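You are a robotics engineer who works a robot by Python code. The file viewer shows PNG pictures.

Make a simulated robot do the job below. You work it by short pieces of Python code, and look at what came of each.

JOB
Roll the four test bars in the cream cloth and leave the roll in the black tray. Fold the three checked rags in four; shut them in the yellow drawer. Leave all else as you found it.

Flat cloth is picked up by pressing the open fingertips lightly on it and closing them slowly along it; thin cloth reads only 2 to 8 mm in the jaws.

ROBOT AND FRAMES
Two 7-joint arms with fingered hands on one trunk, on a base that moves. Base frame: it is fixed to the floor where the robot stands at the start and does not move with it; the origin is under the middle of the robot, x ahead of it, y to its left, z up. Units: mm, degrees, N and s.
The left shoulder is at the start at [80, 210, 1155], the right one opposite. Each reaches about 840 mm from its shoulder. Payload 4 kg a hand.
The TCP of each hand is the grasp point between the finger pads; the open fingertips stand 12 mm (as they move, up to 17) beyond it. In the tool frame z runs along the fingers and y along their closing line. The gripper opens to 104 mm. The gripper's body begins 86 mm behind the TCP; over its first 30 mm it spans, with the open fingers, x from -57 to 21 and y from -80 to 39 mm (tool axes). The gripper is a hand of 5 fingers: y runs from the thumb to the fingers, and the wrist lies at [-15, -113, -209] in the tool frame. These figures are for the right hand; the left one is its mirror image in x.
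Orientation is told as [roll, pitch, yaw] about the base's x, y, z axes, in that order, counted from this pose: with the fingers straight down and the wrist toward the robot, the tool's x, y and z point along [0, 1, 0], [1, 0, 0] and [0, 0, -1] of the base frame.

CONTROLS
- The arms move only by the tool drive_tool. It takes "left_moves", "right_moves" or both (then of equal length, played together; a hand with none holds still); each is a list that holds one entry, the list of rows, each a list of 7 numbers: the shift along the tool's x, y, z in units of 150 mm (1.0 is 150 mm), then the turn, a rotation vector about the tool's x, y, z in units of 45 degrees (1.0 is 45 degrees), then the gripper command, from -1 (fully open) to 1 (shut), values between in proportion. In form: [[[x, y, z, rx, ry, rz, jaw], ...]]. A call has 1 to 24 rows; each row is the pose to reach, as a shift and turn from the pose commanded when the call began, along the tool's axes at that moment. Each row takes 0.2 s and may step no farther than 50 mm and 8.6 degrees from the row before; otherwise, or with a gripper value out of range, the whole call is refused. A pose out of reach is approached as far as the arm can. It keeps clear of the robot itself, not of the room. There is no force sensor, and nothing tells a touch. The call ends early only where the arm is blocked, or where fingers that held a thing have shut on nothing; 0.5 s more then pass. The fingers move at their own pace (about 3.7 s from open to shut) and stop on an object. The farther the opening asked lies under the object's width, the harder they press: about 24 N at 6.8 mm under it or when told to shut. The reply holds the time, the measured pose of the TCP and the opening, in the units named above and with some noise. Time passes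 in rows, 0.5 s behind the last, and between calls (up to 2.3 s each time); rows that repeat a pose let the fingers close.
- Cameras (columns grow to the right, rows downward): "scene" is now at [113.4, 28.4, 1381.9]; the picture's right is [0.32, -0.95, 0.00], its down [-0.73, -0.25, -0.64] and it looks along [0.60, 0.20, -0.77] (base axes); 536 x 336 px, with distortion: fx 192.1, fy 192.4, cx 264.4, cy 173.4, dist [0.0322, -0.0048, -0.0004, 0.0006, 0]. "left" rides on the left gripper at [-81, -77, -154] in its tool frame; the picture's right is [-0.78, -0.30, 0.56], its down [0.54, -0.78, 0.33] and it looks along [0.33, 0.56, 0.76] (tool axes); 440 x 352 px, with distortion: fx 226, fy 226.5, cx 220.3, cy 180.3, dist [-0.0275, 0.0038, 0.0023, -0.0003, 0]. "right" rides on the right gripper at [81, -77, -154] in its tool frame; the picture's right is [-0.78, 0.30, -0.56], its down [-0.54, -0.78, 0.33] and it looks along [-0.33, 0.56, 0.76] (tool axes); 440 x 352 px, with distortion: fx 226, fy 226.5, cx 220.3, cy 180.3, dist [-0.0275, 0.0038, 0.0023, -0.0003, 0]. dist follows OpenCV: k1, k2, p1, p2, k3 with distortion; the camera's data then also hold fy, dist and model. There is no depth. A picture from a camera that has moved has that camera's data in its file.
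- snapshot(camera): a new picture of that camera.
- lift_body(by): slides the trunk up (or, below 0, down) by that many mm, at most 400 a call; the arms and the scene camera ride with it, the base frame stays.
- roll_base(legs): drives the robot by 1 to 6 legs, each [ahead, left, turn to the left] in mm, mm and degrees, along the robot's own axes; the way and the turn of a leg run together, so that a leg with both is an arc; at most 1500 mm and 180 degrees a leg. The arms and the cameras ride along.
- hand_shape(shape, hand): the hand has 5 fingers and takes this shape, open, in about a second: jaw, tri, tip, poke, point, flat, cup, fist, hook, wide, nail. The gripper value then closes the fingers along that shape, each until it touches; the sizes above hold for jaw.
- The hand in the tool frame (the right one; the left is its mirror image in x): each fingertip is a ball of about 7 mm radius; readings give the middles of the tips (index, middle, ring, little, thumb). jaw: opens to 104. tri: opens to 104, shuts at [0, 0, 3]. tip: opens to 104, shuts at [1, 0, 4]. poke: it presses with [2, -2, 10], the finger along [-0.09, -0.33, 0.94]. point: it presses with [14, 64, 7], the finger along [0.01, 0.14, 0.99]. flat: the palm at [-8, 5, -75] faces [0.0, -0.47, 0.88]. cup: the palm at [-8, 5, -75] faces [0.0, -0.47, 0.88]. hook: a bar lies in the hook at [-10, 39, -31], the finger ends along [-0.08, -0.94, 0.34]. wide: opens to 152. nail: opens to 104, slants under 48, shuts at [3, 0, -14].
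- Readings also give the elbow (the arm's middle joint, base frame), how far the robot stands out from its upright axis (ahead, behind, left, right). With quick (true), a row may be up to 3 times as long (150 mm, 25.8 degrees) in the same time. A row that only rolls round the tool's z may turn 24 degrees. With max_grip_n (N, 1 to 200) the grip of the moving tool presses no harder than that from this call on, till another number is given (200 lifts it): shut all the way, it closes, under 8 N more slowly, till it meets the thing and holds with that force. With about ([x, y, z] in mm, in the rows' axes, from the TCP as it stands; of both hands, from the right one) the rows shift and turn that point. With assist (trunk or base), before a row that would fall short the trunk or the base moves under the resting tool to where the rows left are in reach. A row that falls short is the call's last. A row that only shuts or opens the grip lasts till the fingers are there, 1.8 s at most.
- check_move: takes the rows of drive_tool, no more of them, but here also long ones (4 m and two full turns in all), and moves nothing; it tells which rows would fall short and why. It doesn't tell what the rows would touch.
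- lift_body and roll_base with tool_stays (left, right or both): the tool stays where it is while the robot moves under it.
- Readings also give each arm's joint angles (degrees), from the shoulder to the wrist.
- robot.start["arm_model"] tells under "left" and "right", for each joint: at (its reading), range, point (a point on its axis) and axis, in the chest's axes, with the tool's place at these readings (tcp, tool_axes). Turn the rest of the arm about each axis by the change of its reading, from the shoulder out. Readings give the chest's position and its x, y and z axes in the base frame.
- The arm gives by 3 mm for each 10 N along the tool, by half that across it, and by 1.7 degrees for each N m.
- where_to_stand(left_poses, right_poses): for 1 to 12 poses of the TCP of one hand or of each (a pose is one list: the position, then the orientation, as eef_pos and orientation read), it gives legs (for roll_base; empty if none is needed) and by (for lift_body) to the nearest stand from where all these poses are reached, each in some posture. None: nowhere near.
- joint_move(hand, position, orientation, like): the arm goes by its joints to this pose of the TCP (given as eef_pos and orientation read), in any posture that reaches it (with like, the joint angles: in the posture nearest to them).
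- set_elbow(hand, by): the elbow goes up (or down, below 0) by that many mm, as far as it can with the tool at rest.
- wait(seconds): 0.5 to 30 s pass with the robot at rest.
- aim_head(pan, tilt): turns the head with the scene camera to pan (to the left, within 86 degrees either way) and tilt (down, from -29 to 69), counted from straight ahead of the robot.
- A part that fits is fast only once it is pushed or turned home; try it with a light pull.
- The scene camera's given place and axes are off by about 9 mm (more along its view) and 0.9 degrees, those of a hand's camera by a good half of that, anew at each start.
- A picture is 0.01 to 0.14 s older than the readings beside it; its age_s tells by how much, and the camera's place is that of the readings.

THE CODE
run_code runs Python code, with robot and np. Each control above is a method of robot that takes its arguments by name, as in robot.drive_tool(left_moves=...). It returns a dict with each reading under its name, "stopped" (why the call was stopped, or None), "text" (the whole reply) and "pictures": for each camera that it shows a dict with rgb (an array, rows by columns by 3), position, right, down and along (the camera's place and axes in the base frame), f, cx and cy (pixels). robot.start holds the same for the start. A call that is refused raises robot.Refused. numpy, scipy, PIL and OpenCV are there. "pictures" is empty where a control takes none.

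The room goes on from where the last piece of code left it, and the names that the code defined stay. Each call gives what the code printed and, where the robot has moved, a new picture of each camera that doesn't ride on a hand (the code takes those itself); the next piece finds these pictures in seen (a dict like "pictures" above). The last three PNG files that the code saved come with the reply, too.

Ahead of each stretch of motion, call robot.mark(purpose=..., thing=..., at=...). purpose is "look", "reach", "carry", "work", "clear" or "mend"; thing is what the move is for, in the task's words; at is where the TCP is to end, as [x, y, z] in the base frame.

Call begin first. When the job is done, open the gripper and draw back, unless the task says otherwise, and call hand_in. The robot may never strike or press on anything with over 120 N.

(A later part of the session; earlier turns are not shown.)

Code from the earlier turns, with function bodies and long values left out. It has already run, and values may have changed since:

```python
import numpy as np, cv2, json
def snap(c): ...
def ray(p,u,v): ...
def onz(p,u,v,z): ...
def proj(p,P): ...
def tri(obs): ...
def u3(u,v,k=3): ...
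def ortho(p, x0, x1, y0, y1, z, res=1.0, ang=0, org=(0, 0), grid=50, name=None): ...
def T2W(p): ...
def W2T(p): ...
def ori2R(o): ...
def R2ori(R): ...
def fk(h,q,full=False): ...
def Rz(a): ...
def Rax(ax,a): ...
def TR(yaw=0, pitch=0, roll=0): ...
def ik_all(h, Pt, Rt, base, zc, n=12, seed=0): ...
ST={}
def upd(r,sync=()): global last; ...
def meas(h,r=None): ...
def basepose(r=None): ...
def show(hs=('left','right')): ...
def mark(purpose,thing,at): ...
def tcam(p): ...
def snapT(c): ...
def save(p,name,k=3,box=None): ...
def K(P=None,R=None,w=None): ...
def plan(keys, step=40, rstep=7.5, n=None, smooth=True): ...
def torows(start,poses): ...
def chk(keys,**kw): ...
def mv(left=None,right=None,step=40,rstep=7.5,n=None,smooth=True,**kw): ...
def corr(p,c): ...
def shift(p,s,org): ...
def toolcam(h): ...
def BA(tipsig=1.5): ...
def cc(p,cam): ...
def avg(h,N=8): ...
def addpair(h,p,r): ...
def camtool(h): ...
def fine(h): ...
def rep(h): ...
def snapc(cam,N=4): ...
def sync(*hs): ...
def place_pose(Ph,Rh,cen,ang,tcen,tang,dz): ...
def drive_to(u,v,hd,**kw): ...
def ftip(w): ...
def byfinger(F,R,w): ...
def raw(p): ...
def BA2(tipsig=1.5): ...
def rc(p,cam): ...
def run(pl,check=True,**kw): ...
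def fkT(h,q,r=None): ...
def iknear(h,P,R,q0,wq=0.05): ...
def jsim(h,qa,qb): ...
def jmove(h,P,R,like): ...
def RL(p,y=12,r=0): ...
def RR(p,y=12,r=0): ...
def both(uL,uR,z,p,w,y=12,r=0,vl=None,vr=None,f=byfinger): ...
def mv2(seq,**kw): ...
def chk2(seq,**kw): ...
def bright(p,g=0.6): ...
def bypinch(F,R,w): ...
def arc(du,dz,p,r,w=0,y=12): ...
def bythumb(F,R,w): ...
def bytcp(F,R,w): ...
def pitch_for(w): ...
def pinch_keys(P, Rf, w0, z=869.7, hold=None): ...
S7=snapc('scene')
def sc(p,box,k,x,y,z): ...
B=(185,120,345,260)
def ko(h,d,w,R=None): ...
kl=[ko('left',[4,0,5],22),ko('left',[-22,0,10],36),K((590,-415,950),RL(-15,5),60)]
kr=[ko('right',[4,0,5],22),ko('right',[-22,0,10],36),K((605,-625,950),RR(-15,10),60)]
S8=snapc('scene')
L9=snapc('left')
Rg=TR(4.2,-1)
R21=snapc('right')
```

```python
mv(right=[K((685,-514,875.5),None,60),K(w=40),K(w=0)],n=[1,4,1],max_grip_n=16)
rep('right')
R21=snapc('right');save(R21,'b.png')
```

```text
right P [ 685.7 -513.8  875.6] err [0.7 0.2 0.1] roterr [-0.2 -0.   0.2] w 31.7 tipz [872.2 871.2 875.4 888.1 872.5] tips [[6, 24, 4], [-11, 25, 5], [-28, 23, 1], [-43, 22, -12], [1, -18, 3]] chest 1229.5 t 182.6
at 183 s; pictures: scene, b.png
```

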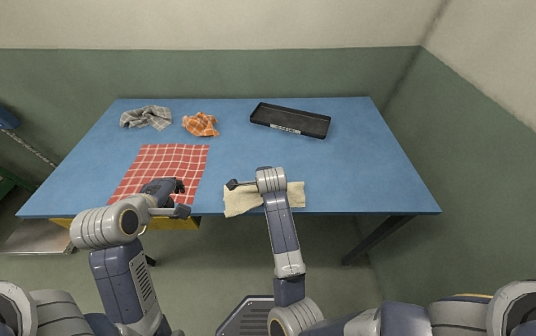

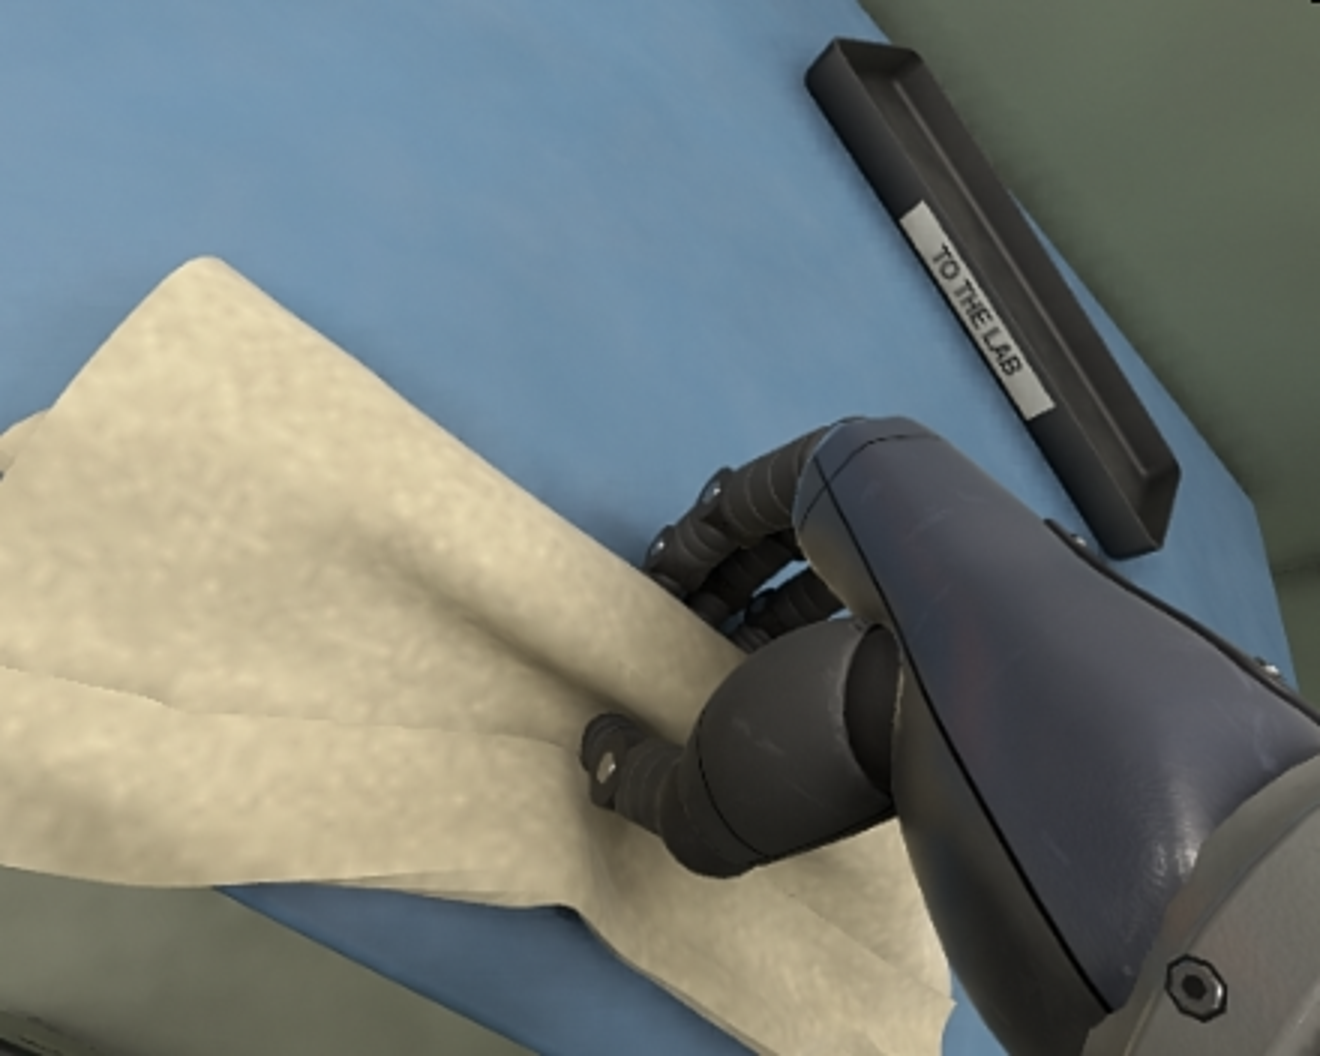

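```python
mark('work','roll the cream cloth round the test bars',(790,-530,965))
mv(right=[K((692,-514,905)),K((740,-520,955),TR(2,-1)),K((790,-528,968),TR(0,0))],step=[8,16,16])
rep('right')
R21=snapc('right');save(R21,'b.png')
S8=snapc('scene');save(S8,'c.png',6,(185,90,345,230))
L9=snapc('left');save(L9,'a.png')
```

```text
right P [ 789.9 -528.   966.5] err [-0.1  0.  -1.5] roterr [-0.3 -0.  -0.1] w 23.8 tipz [962.8 962.3 966.1 980.  964.1] tips [[5, 22, 4], [-10, 20, 4], [-28, 18, 1], [-42, 16, -13], [2, -20, 2]] chest 1229.4 t 186.4
at 187 s; pictures: scene, b.png, c.png, a.png
```

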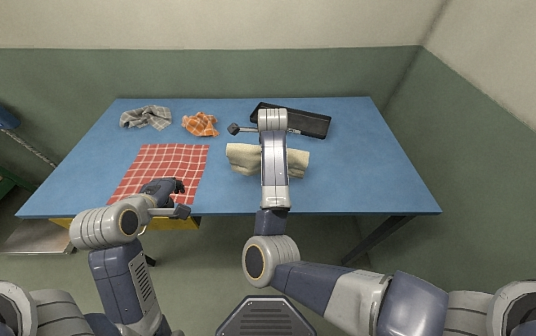

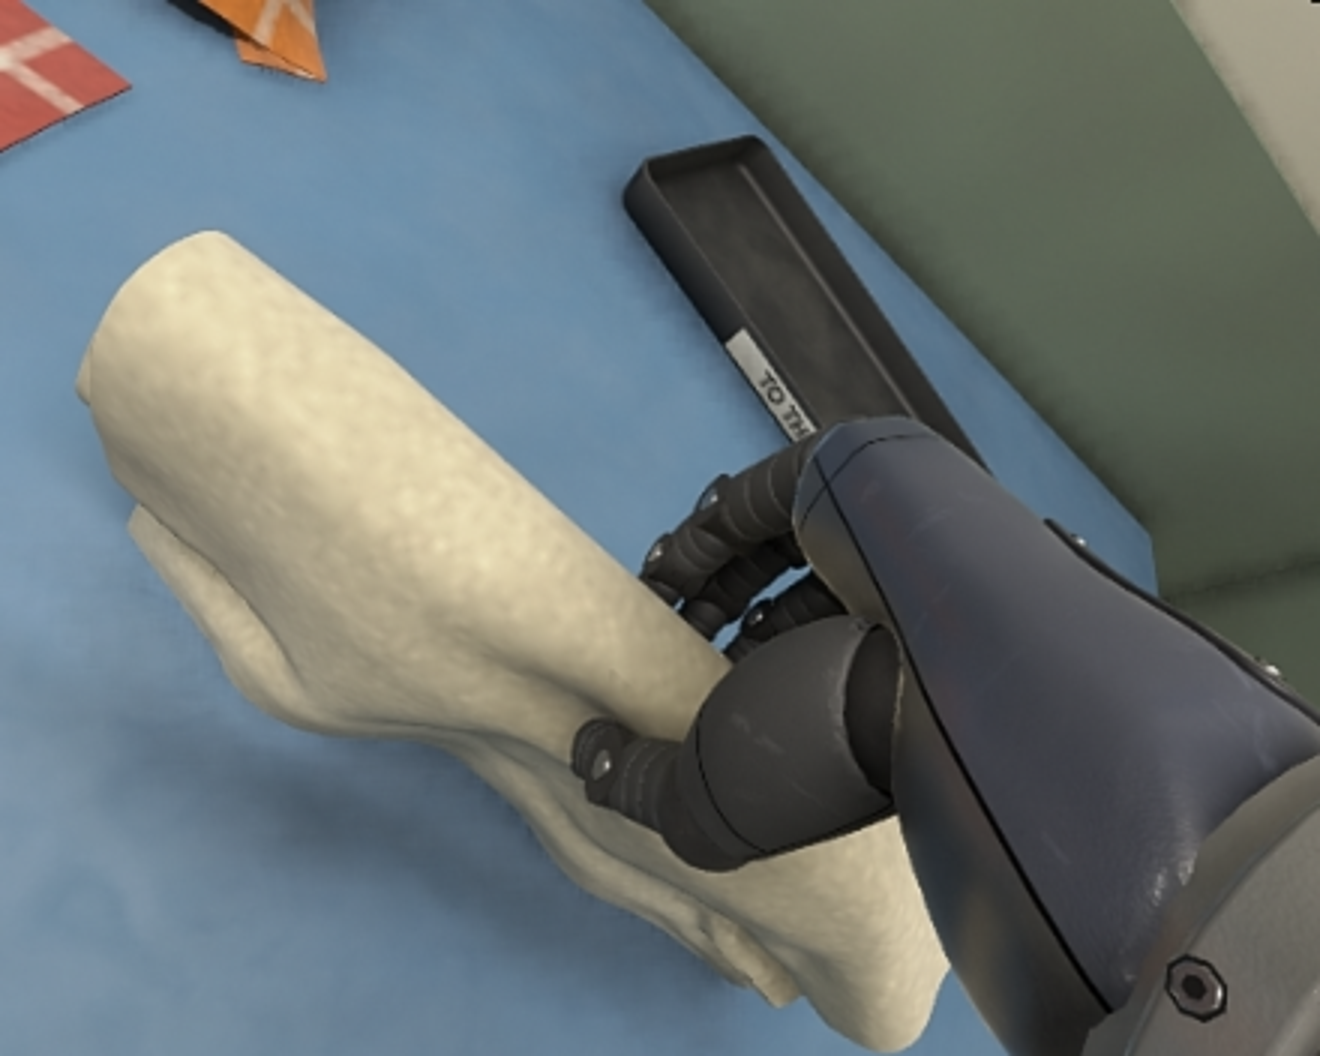

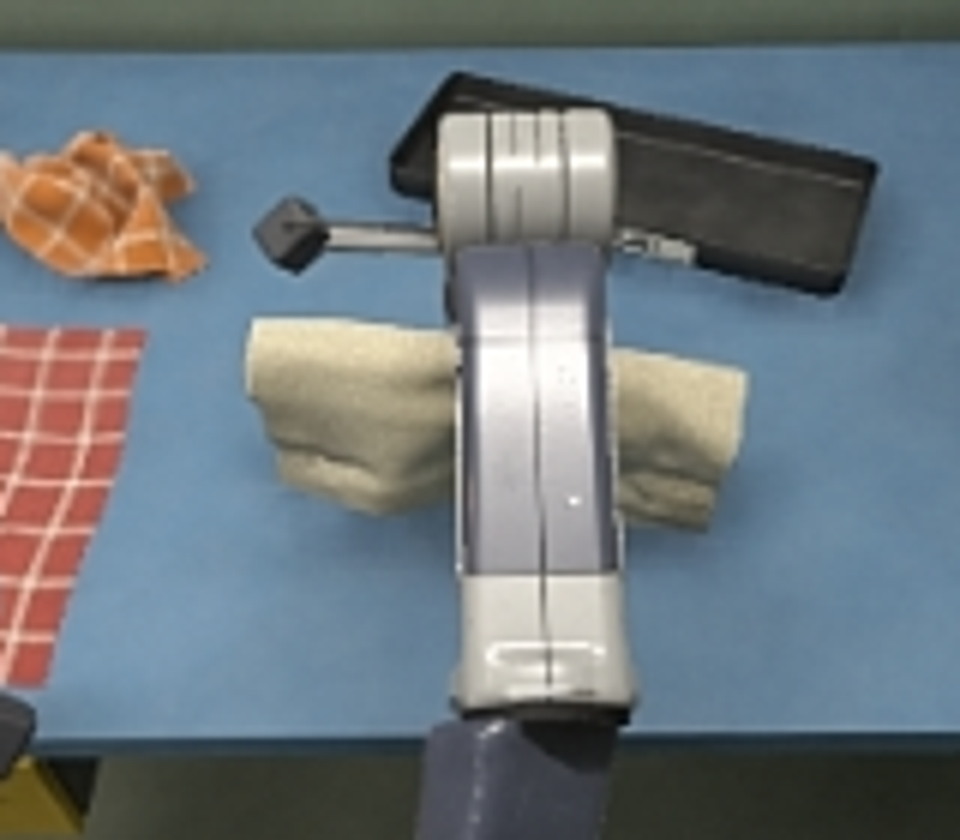

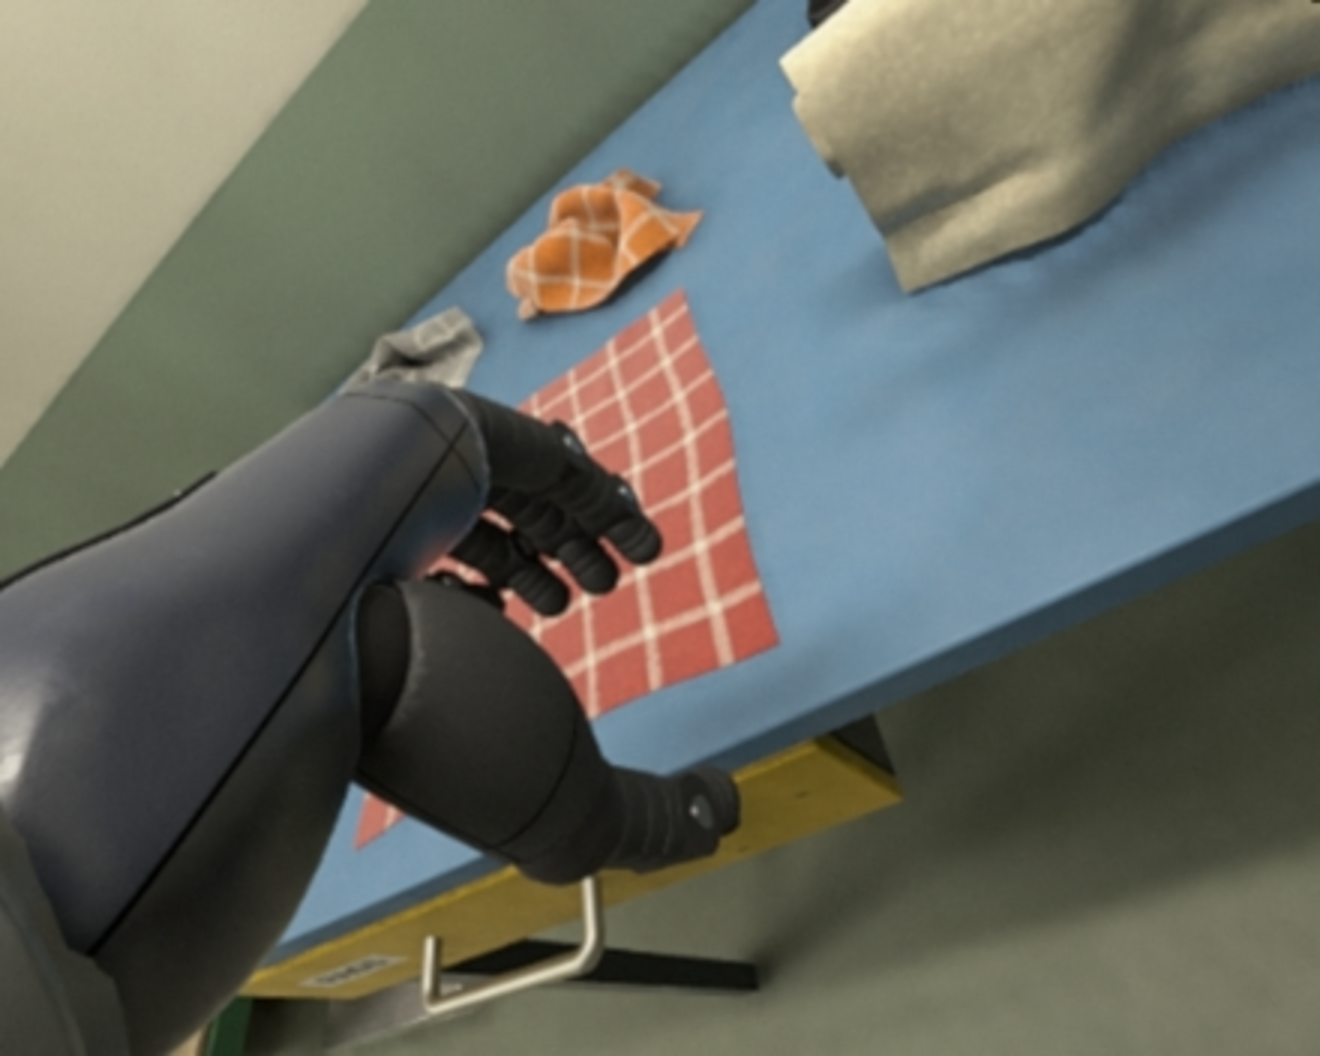

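```python
B2=(185,90,345,230)
def sp(box,k,x,y): return box[0]+(x+0.5)/k-0.5,box[1]+(y+0.5)/k-0.5
print('tail L',tri([(L9,*u3(908,293)),(R21,*u3(130,530)),(S8,*sp(B2,6,281,478))]))
print('tail R',tri([(R21,*u3(782,1006)),(S8,*sp(B2,6,709,530))]))
print('top L',tri([(L9,*u3(782,62)),(R21,*u3(205,232)),(S8,*sp(B2,6,253,320))]))
print('inner L',tri([(L9,*u3(838,176)),(R21,*u3(85,400))]))
print([sc(S8,B2,6,x,y,980) for x,y in [(253,320),(400,325),(630,350),(745,372)]])
```

```text
tail L (array([ 788.7, -388.5,  864.6]), [1.6, 0.8, 2.1])
tail R (array([ 734. , -669.8,  884.1]), [7.4, 7.4])
top L (array([ 814.4, -388.4,  985.5]), [1.3, 0.4, 1.2])
inner L (array([ 786.4, -383.2,  942.6]), [2.1, 2.1])
[array([ 821., -386.,  980.]), array([ 814., -475.,  980.]), array([ 789., -612.,  980.]), array([ 769., -677.,  980.])]
at 187 s; pictures: none, as the robot has not moved
```

```python
mark('work','roll the cream cloth round the test bars',(672,-524,880))
mv(right=[K((765,-527,957),TR(3,0,-1)),K((725,-526,928),TR(5,0,-2)),K((690,-525,897),TR(6,0,-2))],step=11)
rep('right')
R21=snapc('right');save(R21,'b.png')
S8=snapc('scene');save(S8,'c.png',6,B)
L9=snapc('left');save(L9,'a.png')
```

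```text
right P [ 689.5 -525.6  896.5] err [-0.5 -0.6 -0.5] roterr [-0.1 -0.  -0.2] w 23.8 tipz [892.6 892.6 896.9 911.2 894. ] tips [[5, 22, 4], [-10, 20, 4], [-28, 18, 1], [-42, 16, -13], [2, -20, 2]] chest 1228.5 t 190.0
at 190 s; pictures: scene, b.png, c.png, a.png
```

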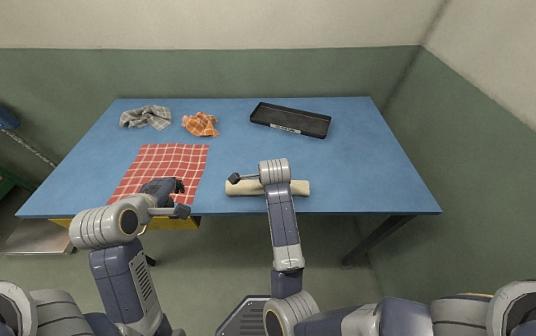

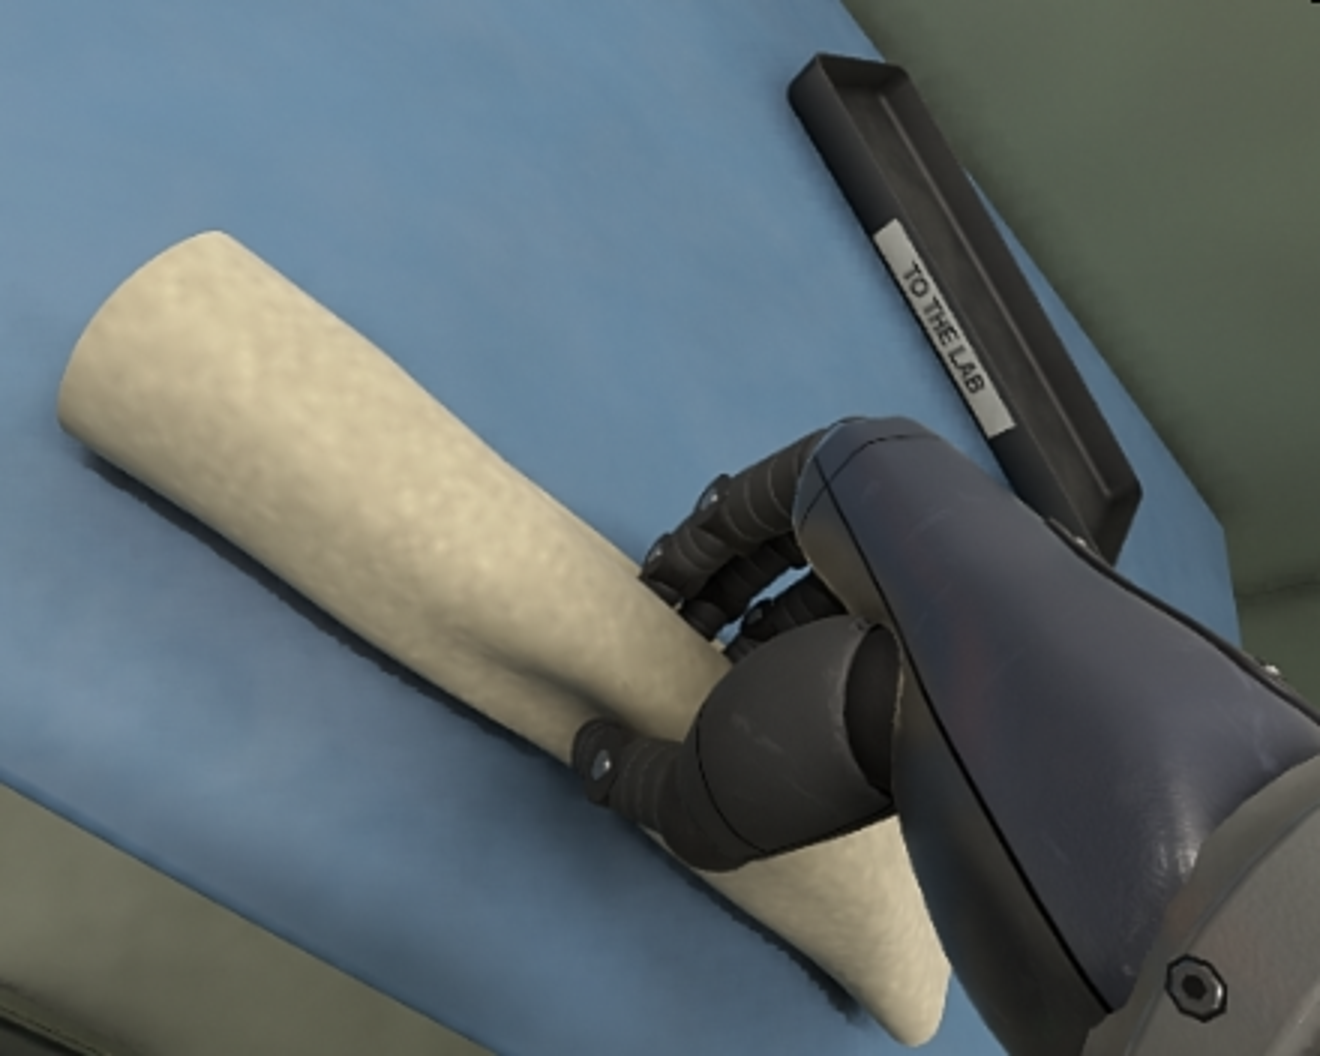

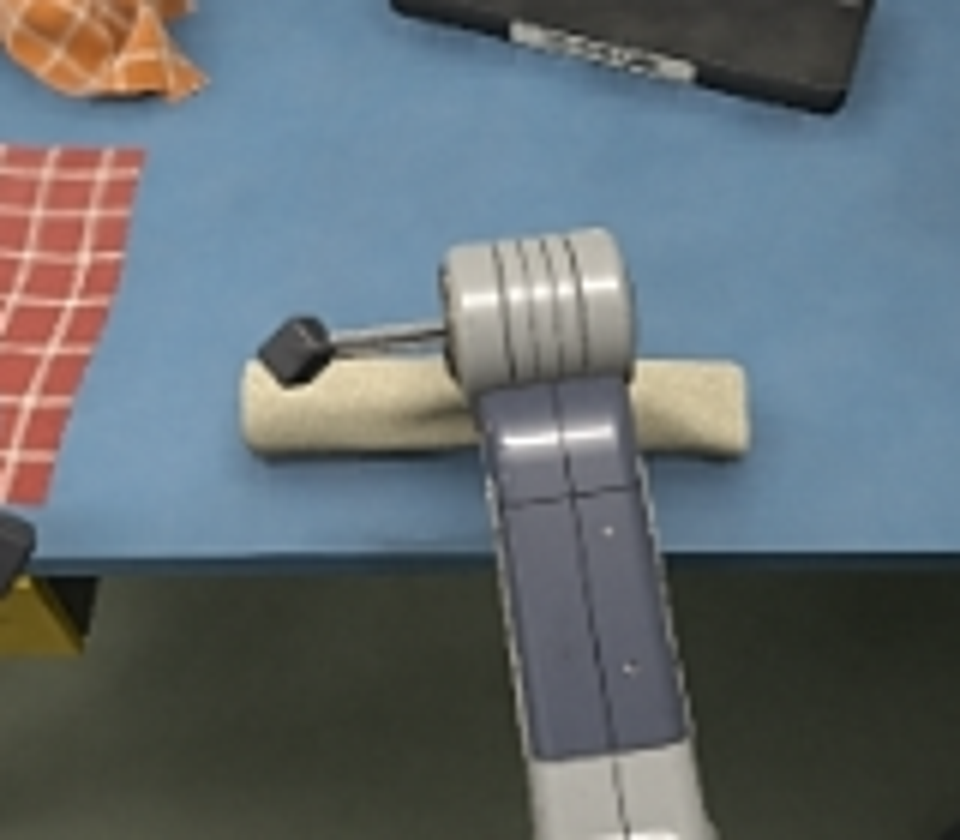

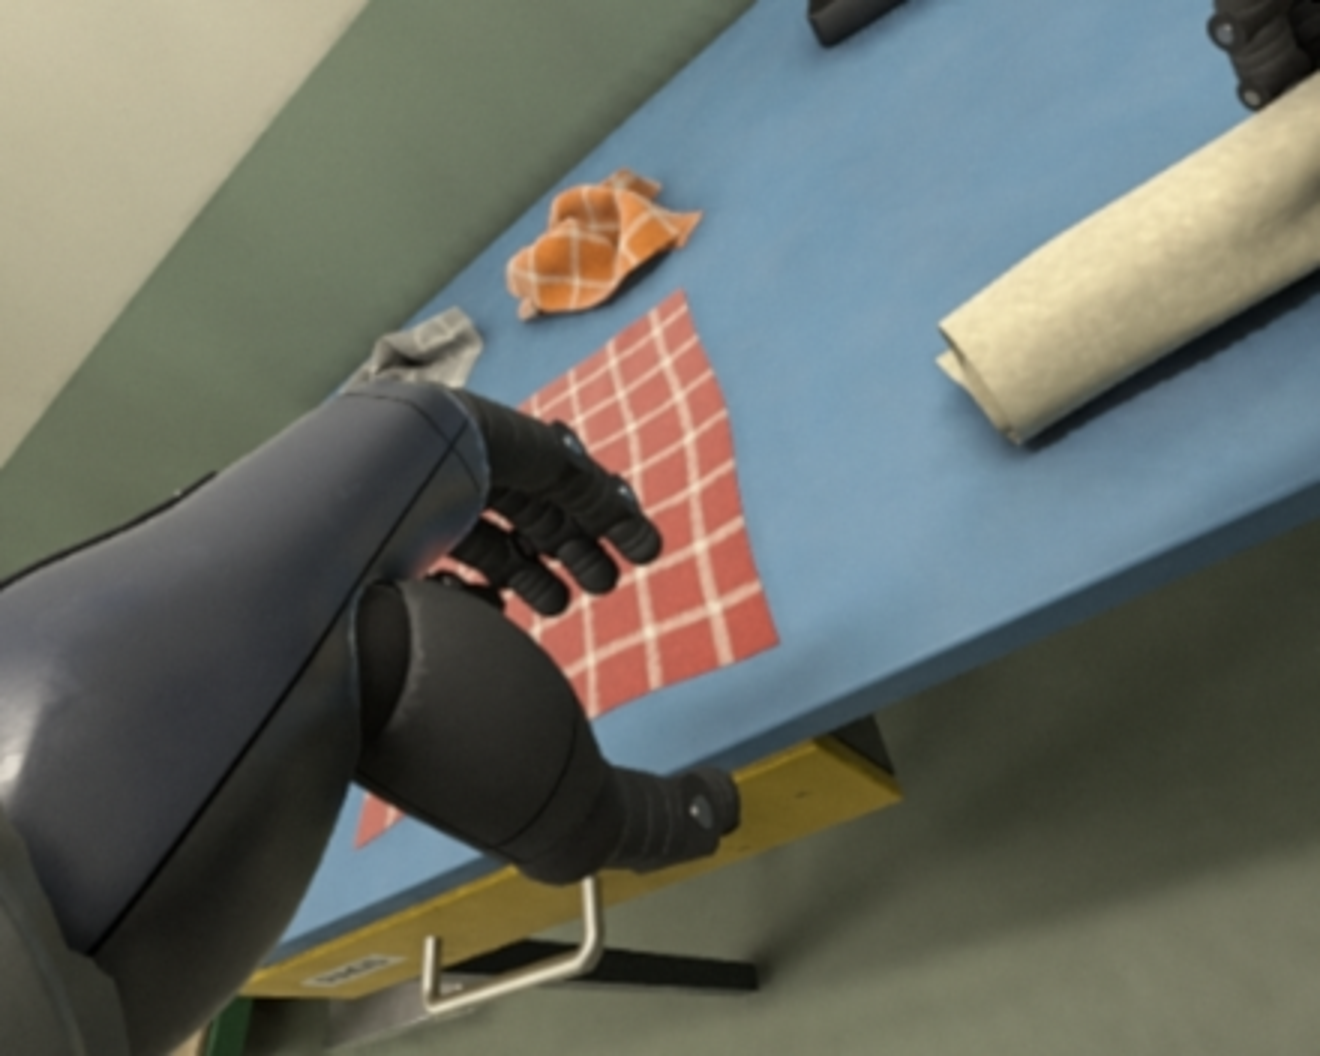

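```python
print(onz(L9,*u3(936,360),861).round(0),onz(R21,*u3(600,535),861).round(0))
mv(right=[K((668,-525,885)),K((656,-525,878.5))],step=8)
rep('right')
R21=snapc('right');save(R21,'b.png')
S8=snapc('scene');save(S8,'c.png',6,B)
L9=snapc('left');save(L9,'a.png',6,(280,40,440,200))
```

```text
[ 737. -381.  861.] [ 742. -504.  861.]
right P [ 655.9 -525.4  878.3] err [-0.1 -0.4 -0.2] roterr [-0.1 -0.  -0.2] w 23.8 tipz [874.4 874.4 878.7 893.  875.8] tips [[5, 22, 4], [-10, 20, 4], [-28, 18, 1], [-42, 16, -13], [2, -20, 2]] chest 1229.3 t 191.5
at 192 s; pictures: scene, b.png, c.png, a.png
```

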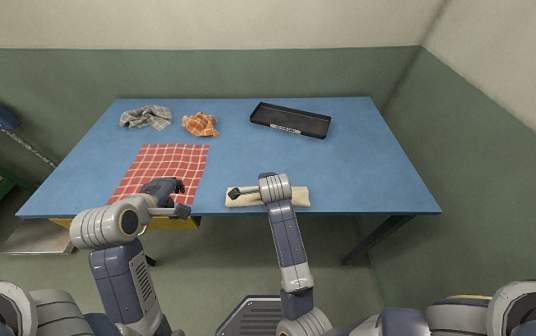

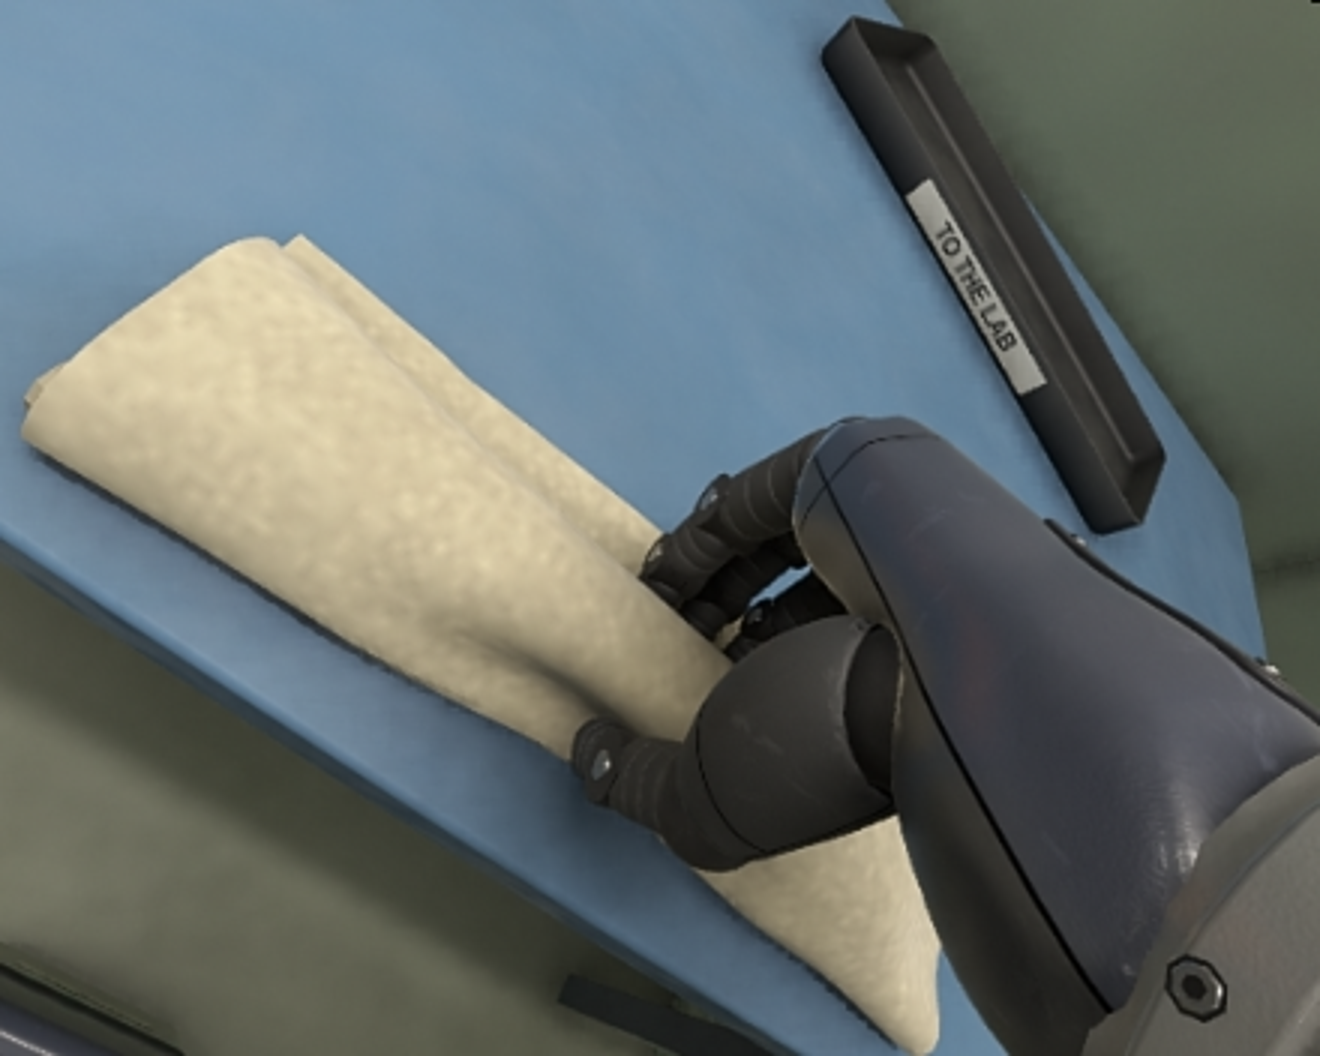

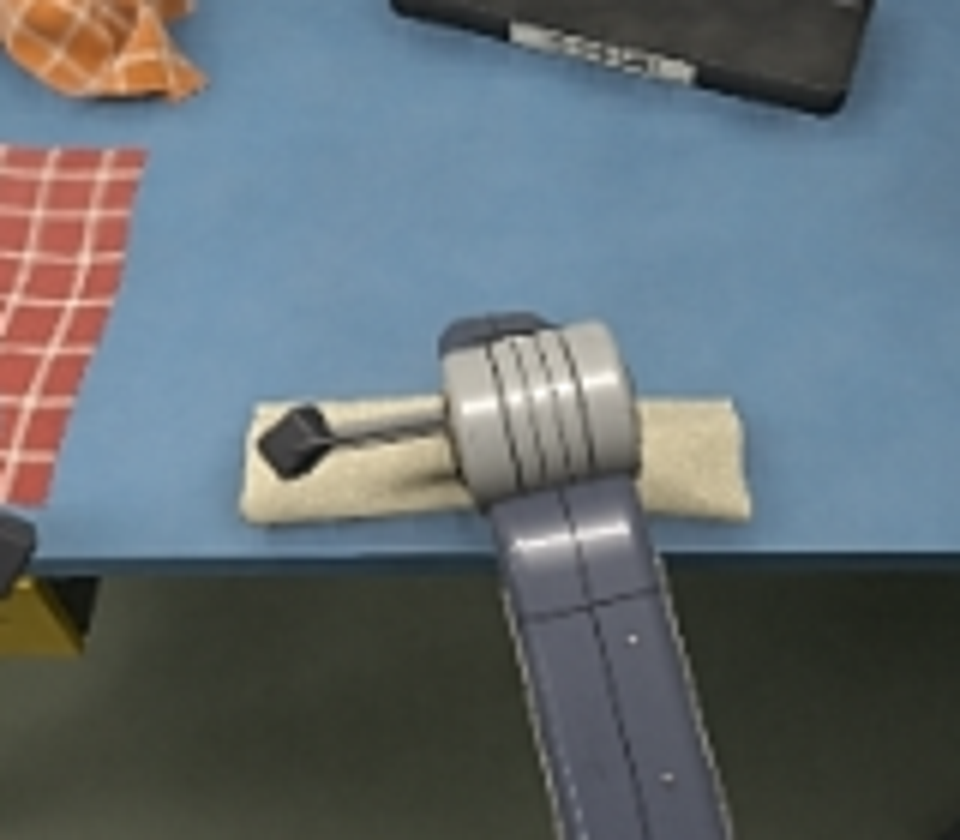

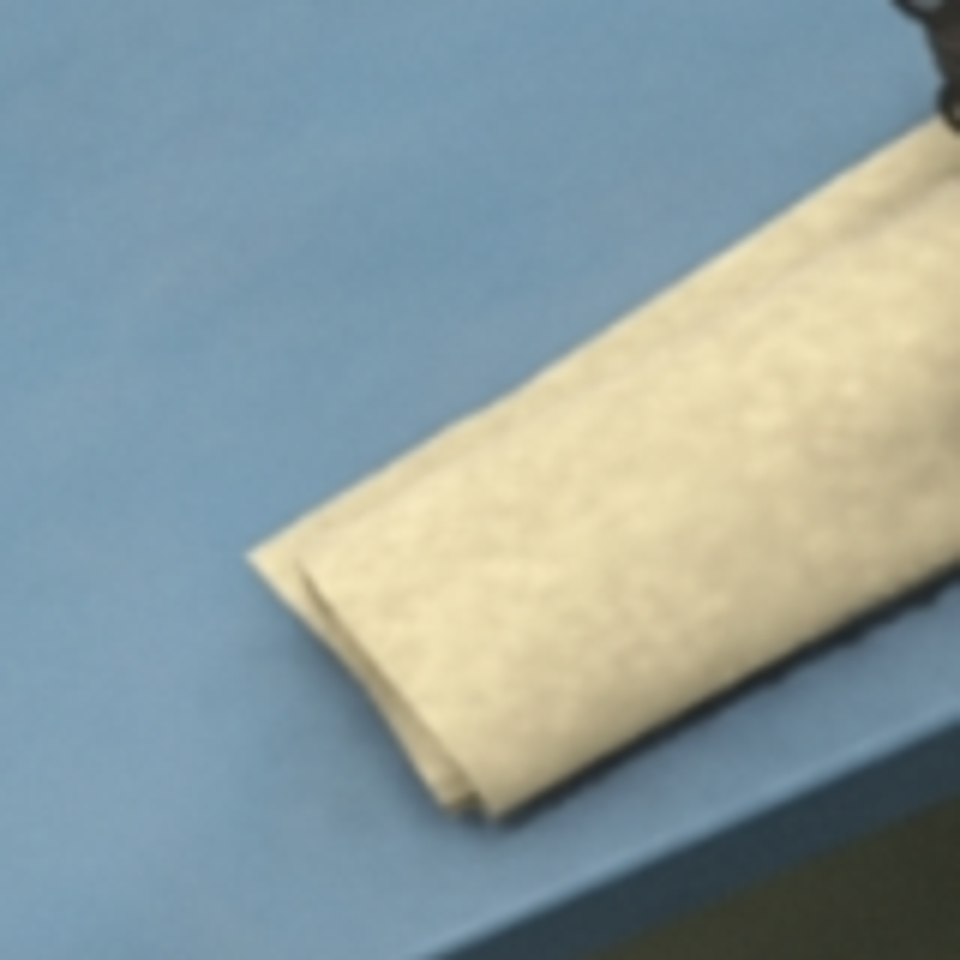

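```python
print(onz(R21,*u3(301,234),861).round(0),onz(R21,*u3(660,532),861).round(0),onz(R21,*u3(22,432),868).round(0),onz(R21,*u3(260,238),878).round(0))
P0,R0_=ST['right'][0].copy(),ST['right'][1].copy()
piv=np.array([672,-525,863.])
def rollkey(a,lift,w=None,du=0):
    Q=Rax([0,1,0],a);return K(piv+Q@(P0-piv)+[du,0,lift],Q@R0_,w)
for a in (20,40,50,58):
    k=rollkey(a,0);print(a,k[0].round(1),(k[0]+k[1]@np.array([0,21,4])).round(1),(k[0]+k[1]@np.array([0,-20,2])).round(1))
for a in (45,52,58): chk({'right':[rollkey(20,0),rollkey(a,3)]},rstep=6)
```

```text
[ 707. -380.  861.] [ 712. -516.  861.] [ 620. -386.  868.] [ 685. -383.  878.]
20 [ 662.3 -525.   883. ] [ 680.5 -522.9  872.1] [ 642.9 -527.2  888. ]
40 [ 669.7 -525.   885.2] [ 683.1 -522.9  868.7] [ 653.2 -527.2  896.4]
50 [ 673.6 -525.   885.2] [ 684.  -522.9  866.6] [ 659.3 -527.2  899.2]
58 [ 676.7 -525.   884.8] [ 684.4 -522.9  864.9] [ 664.4 -527.2  900.6]
9 rows: every row is in reach
right fingertips at the last pose, as now bent (base frame): [[804.0, -299.0, 870.0], [809.0, -315.0, 870.0], [817.0, -331.0, 873.0], [829.0, -341.0, 883.0], [779.0, -315.0, 900.0]]
10 rows: every row is in reach
right fingertips at the last pose, as now bent (base frame): [[805.0, -299.0, 868.0], [810.0, -315.0, 869.0], [817.0, -330.0, 871.0], [831.0, -340.0, 880.0], [783.0, -314.0, 902.0]]
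11 rows: every row is in reach
right fingertips at the last pose, as now bent (base frame): [[805.0, -298.0, 867.0], [810.0, -315.0, 867.0], [818.0, -330.0, 870.0], [832.0, -340.0, 877.0], [787.0, -313.0, 903.0]]
at 192 s; pictures: scene
```

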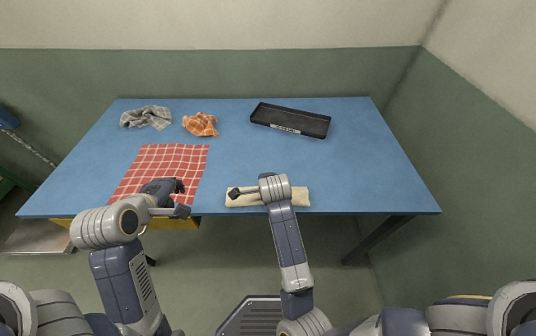

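```python
mark('work','roll the cloth roll onto its tail',(677,-525,889))
mv(right=[rollkey(20,0),rollkey(40,1.2),rollkey(58,4.8)],rstep=6)
rep('right');show(['right'])
R21=snapc('right');save(R21,'b.png')
S8=snapc('scene');save(S8,'c.png',6,B)
L9=snapc('left');save(L9,'a.png',6,(280,20,440,180))
```

```text
right P [ 679.4 -524.9  892.2] err [2.7 0.1 2.6] roterr [-0.2 -0.6  0.1] w 23.5 tipz [872.5 873.6 877.6 883.1 908.3] tips [[7, 21, 4], [-11, 19, 3], [-28, 16, -1], [-42, 16, -13], [3, -21, 3]] chest 1229.6 t 194.3
t 194.3 base [ 185.6 -511.3   -0.9] chest z 1229.6
right P [ 679.8 -525.1  892.8] ori [ 6.9 57.  10.9] err [ 3.1 -0.1  3.2] w 23.5 q [-29.6, 69.6, 53.2, 24.5, -43.7, -104.9, 4.0] elb [ 496. -578. 1114.]
at 195 s; pictures: scene, b.png, c.png, a.png
```

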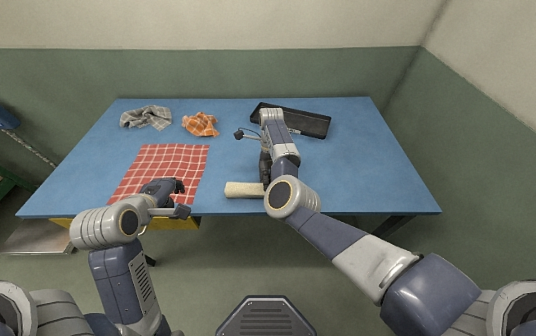

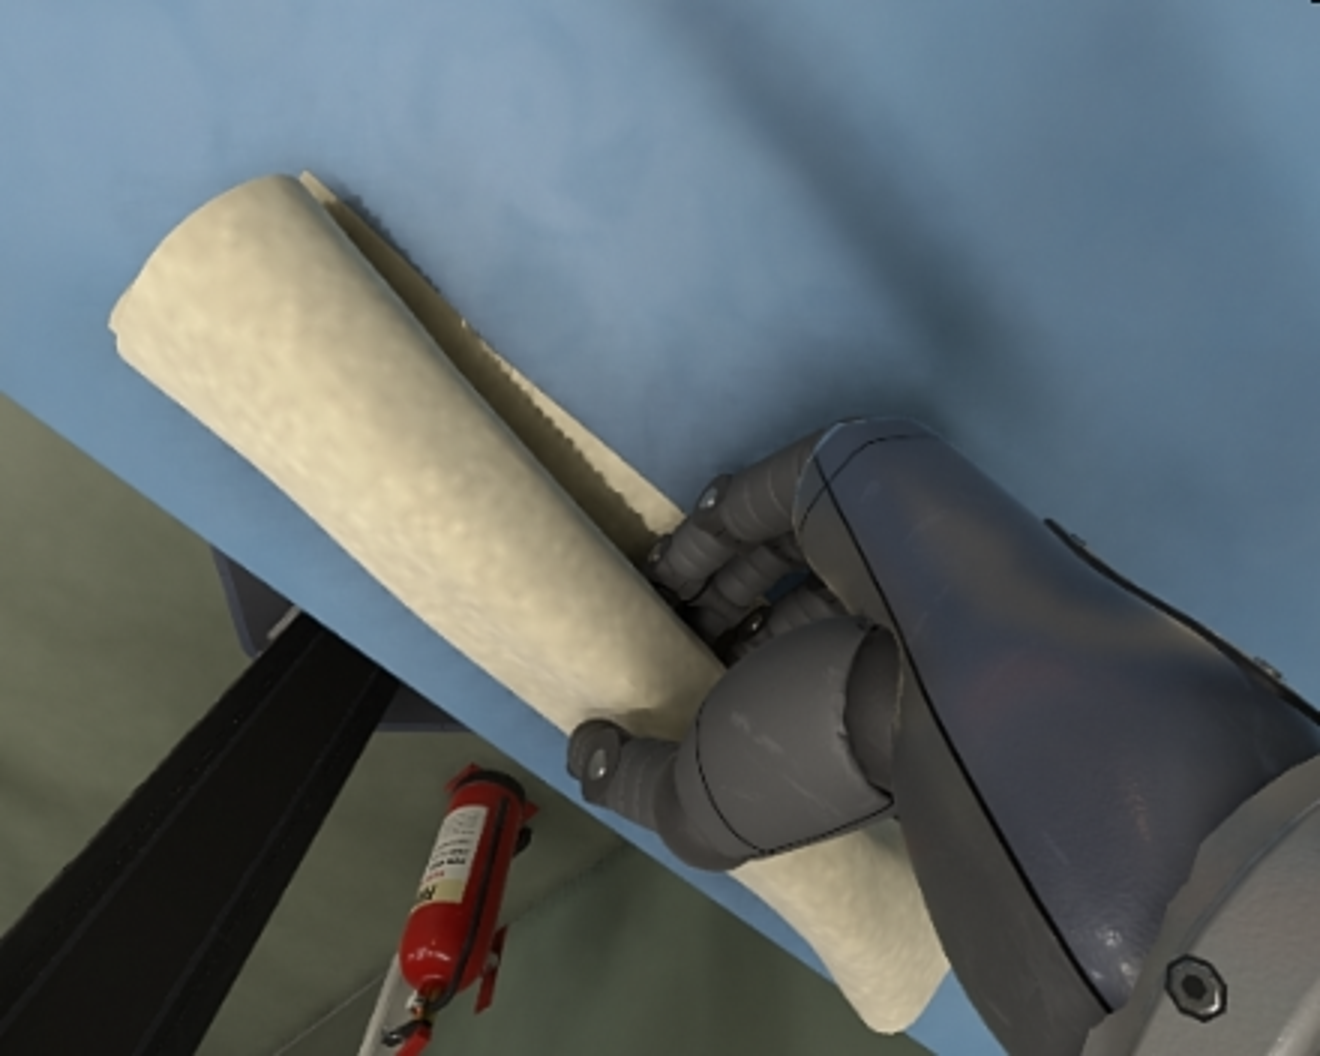

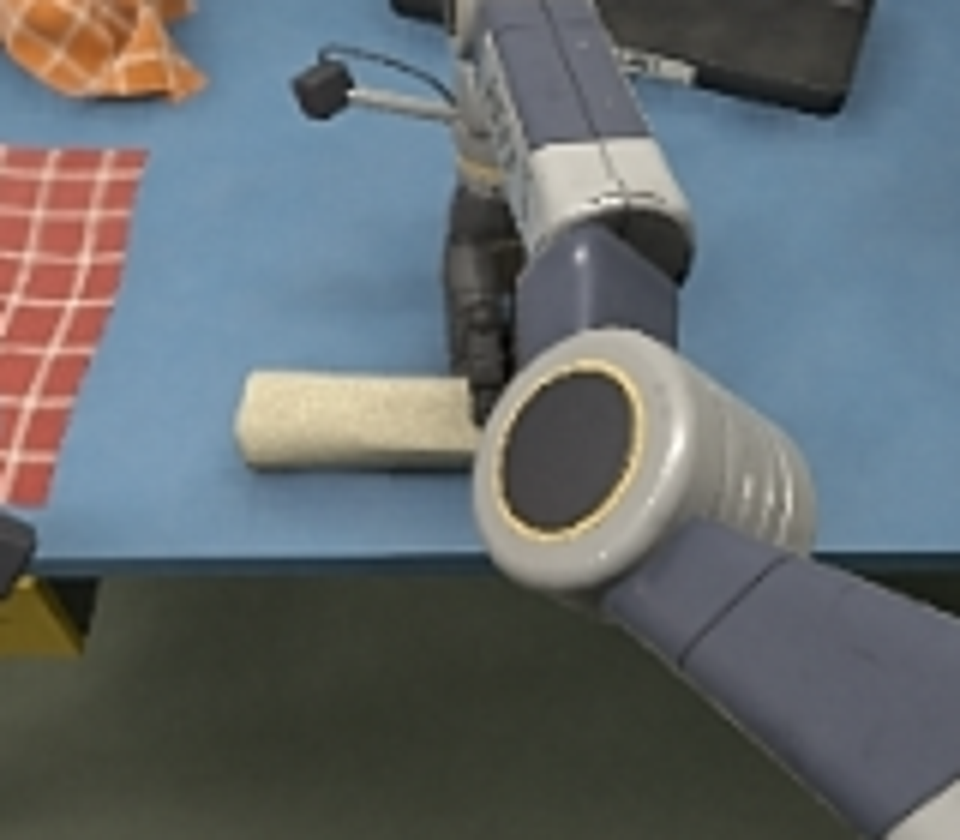

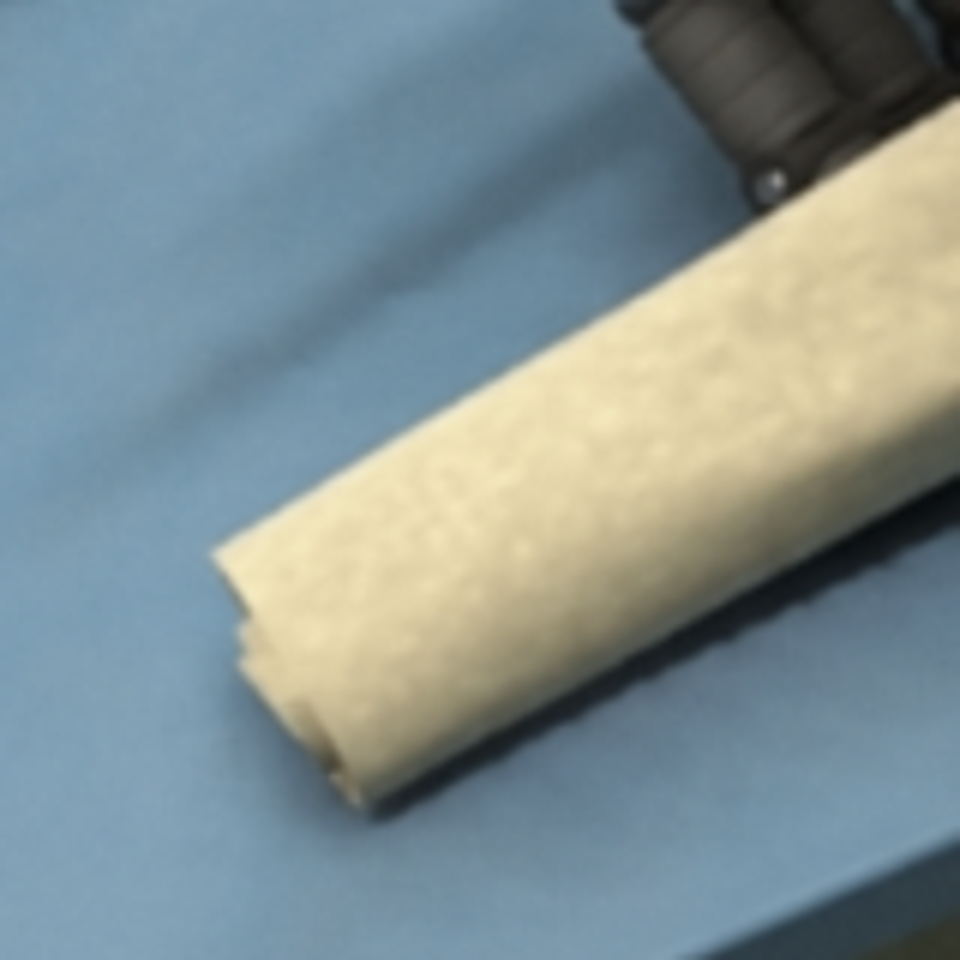

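```python
Pc=ST['right'][0].copy()
mv(right=[K(Pc+[2,0,3.2]),K(Pc+[6,0,6.5],None,34),K(Pc+[30,0,7],None,36)],n=[1,2,4])
rep('right')
R21=snapc('right');save(R21,'b.png')
L9=snapc('left');save(L9,'a.png',6,(280,20,440,180))
```

```text
right hand would fall short: row 7 (row 7: joint 4 at its end (1 is at the shoulder); short by 6.0 mm and 0.0 degrees; the last pose is in reach with the trunk moved by -50.0 mm; with assist the robot looks for a place from which the rows are in reach)
right fingertips at the last pose, as now bent (base frame): [[833.0, -290.0, 877.0], [838.0, -306.0, 877.0], [845.0, -322.0, 881.0], [861.0, -331.0, 886.0], [815.0, -303.0, 912.0]]
Traceback (most recent call last):
  File "code74", line 3, in <module>
    mv(right=[K(Pc+[2,0,3.2]),K(Pc+[6,0,6.5],None,34),K(Pc+[30,0,7],None,36)],n=[1,2,4])
    ~~^^^^^^^^^^^^^^^^^^^^^^^^^^^^^^^^^^^^^^^^^^^^^^^^^^^^^^^^^^^^^^^^^^^^^^^^^^^^^^^^^^
  File "code9", line 57, in mv
    return run(plan(keys,step,rstep,n,smooth),**kw)
  File "code39", line 8, in run
    print(r['text'][:700]);raise RuntimeError('not in reach; nothing moved')
                           ^^^^^^^^^^^^^^^^^^^^^^^^^^^^^^^^^^^^^^^^^^^^^^^^^
RuntimeError: not in reach; nothing moved
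at 195 s; pictures: scene
```

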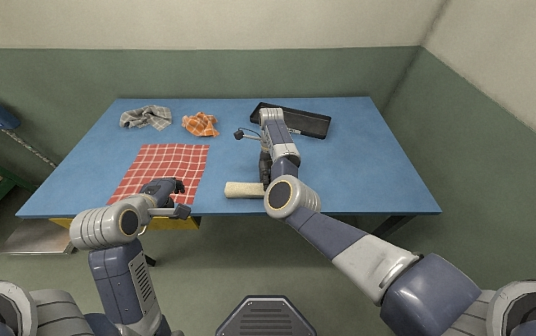

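```python
R58=ST['right'][1].copy()
def rk(F,a,w):
    R=Rax([0,1,0],a-58)@R58;return K(byfinger(F,R,w),R,w)
F0=Pc+R58@np.array([0,21,4]);print(F0)
mv(right=[K(Pc+[2,0,3.2]),rk(F0+[4,0,3],57,34),rk(F0+[30,0,2.5],48,36)],n=[1,2,5])
rep('right')
R21=snapc('right');save(R21,'b.png')
L9=snapc('left');save(L9,'a.png',6,(280,20,440,180))
```

```text
[ 684.3509864  -522.94373553  869.74030724]
right P [ 700.1 -525.4  892.7] err [-0.2  0.1 -0.7] roterr [-0.3  0.1  0.1] w 35.2 tipz [871.4 870.6 872.9 878.6 910. ] tips [[6, 26, 4], [-11, 26, 4], [-26, 25, 0], [-42, 28, -12], [0, -26, 3]] chest 1229.6 t 196.6
at 197 s; pictures: scene, b.png, a.png
```

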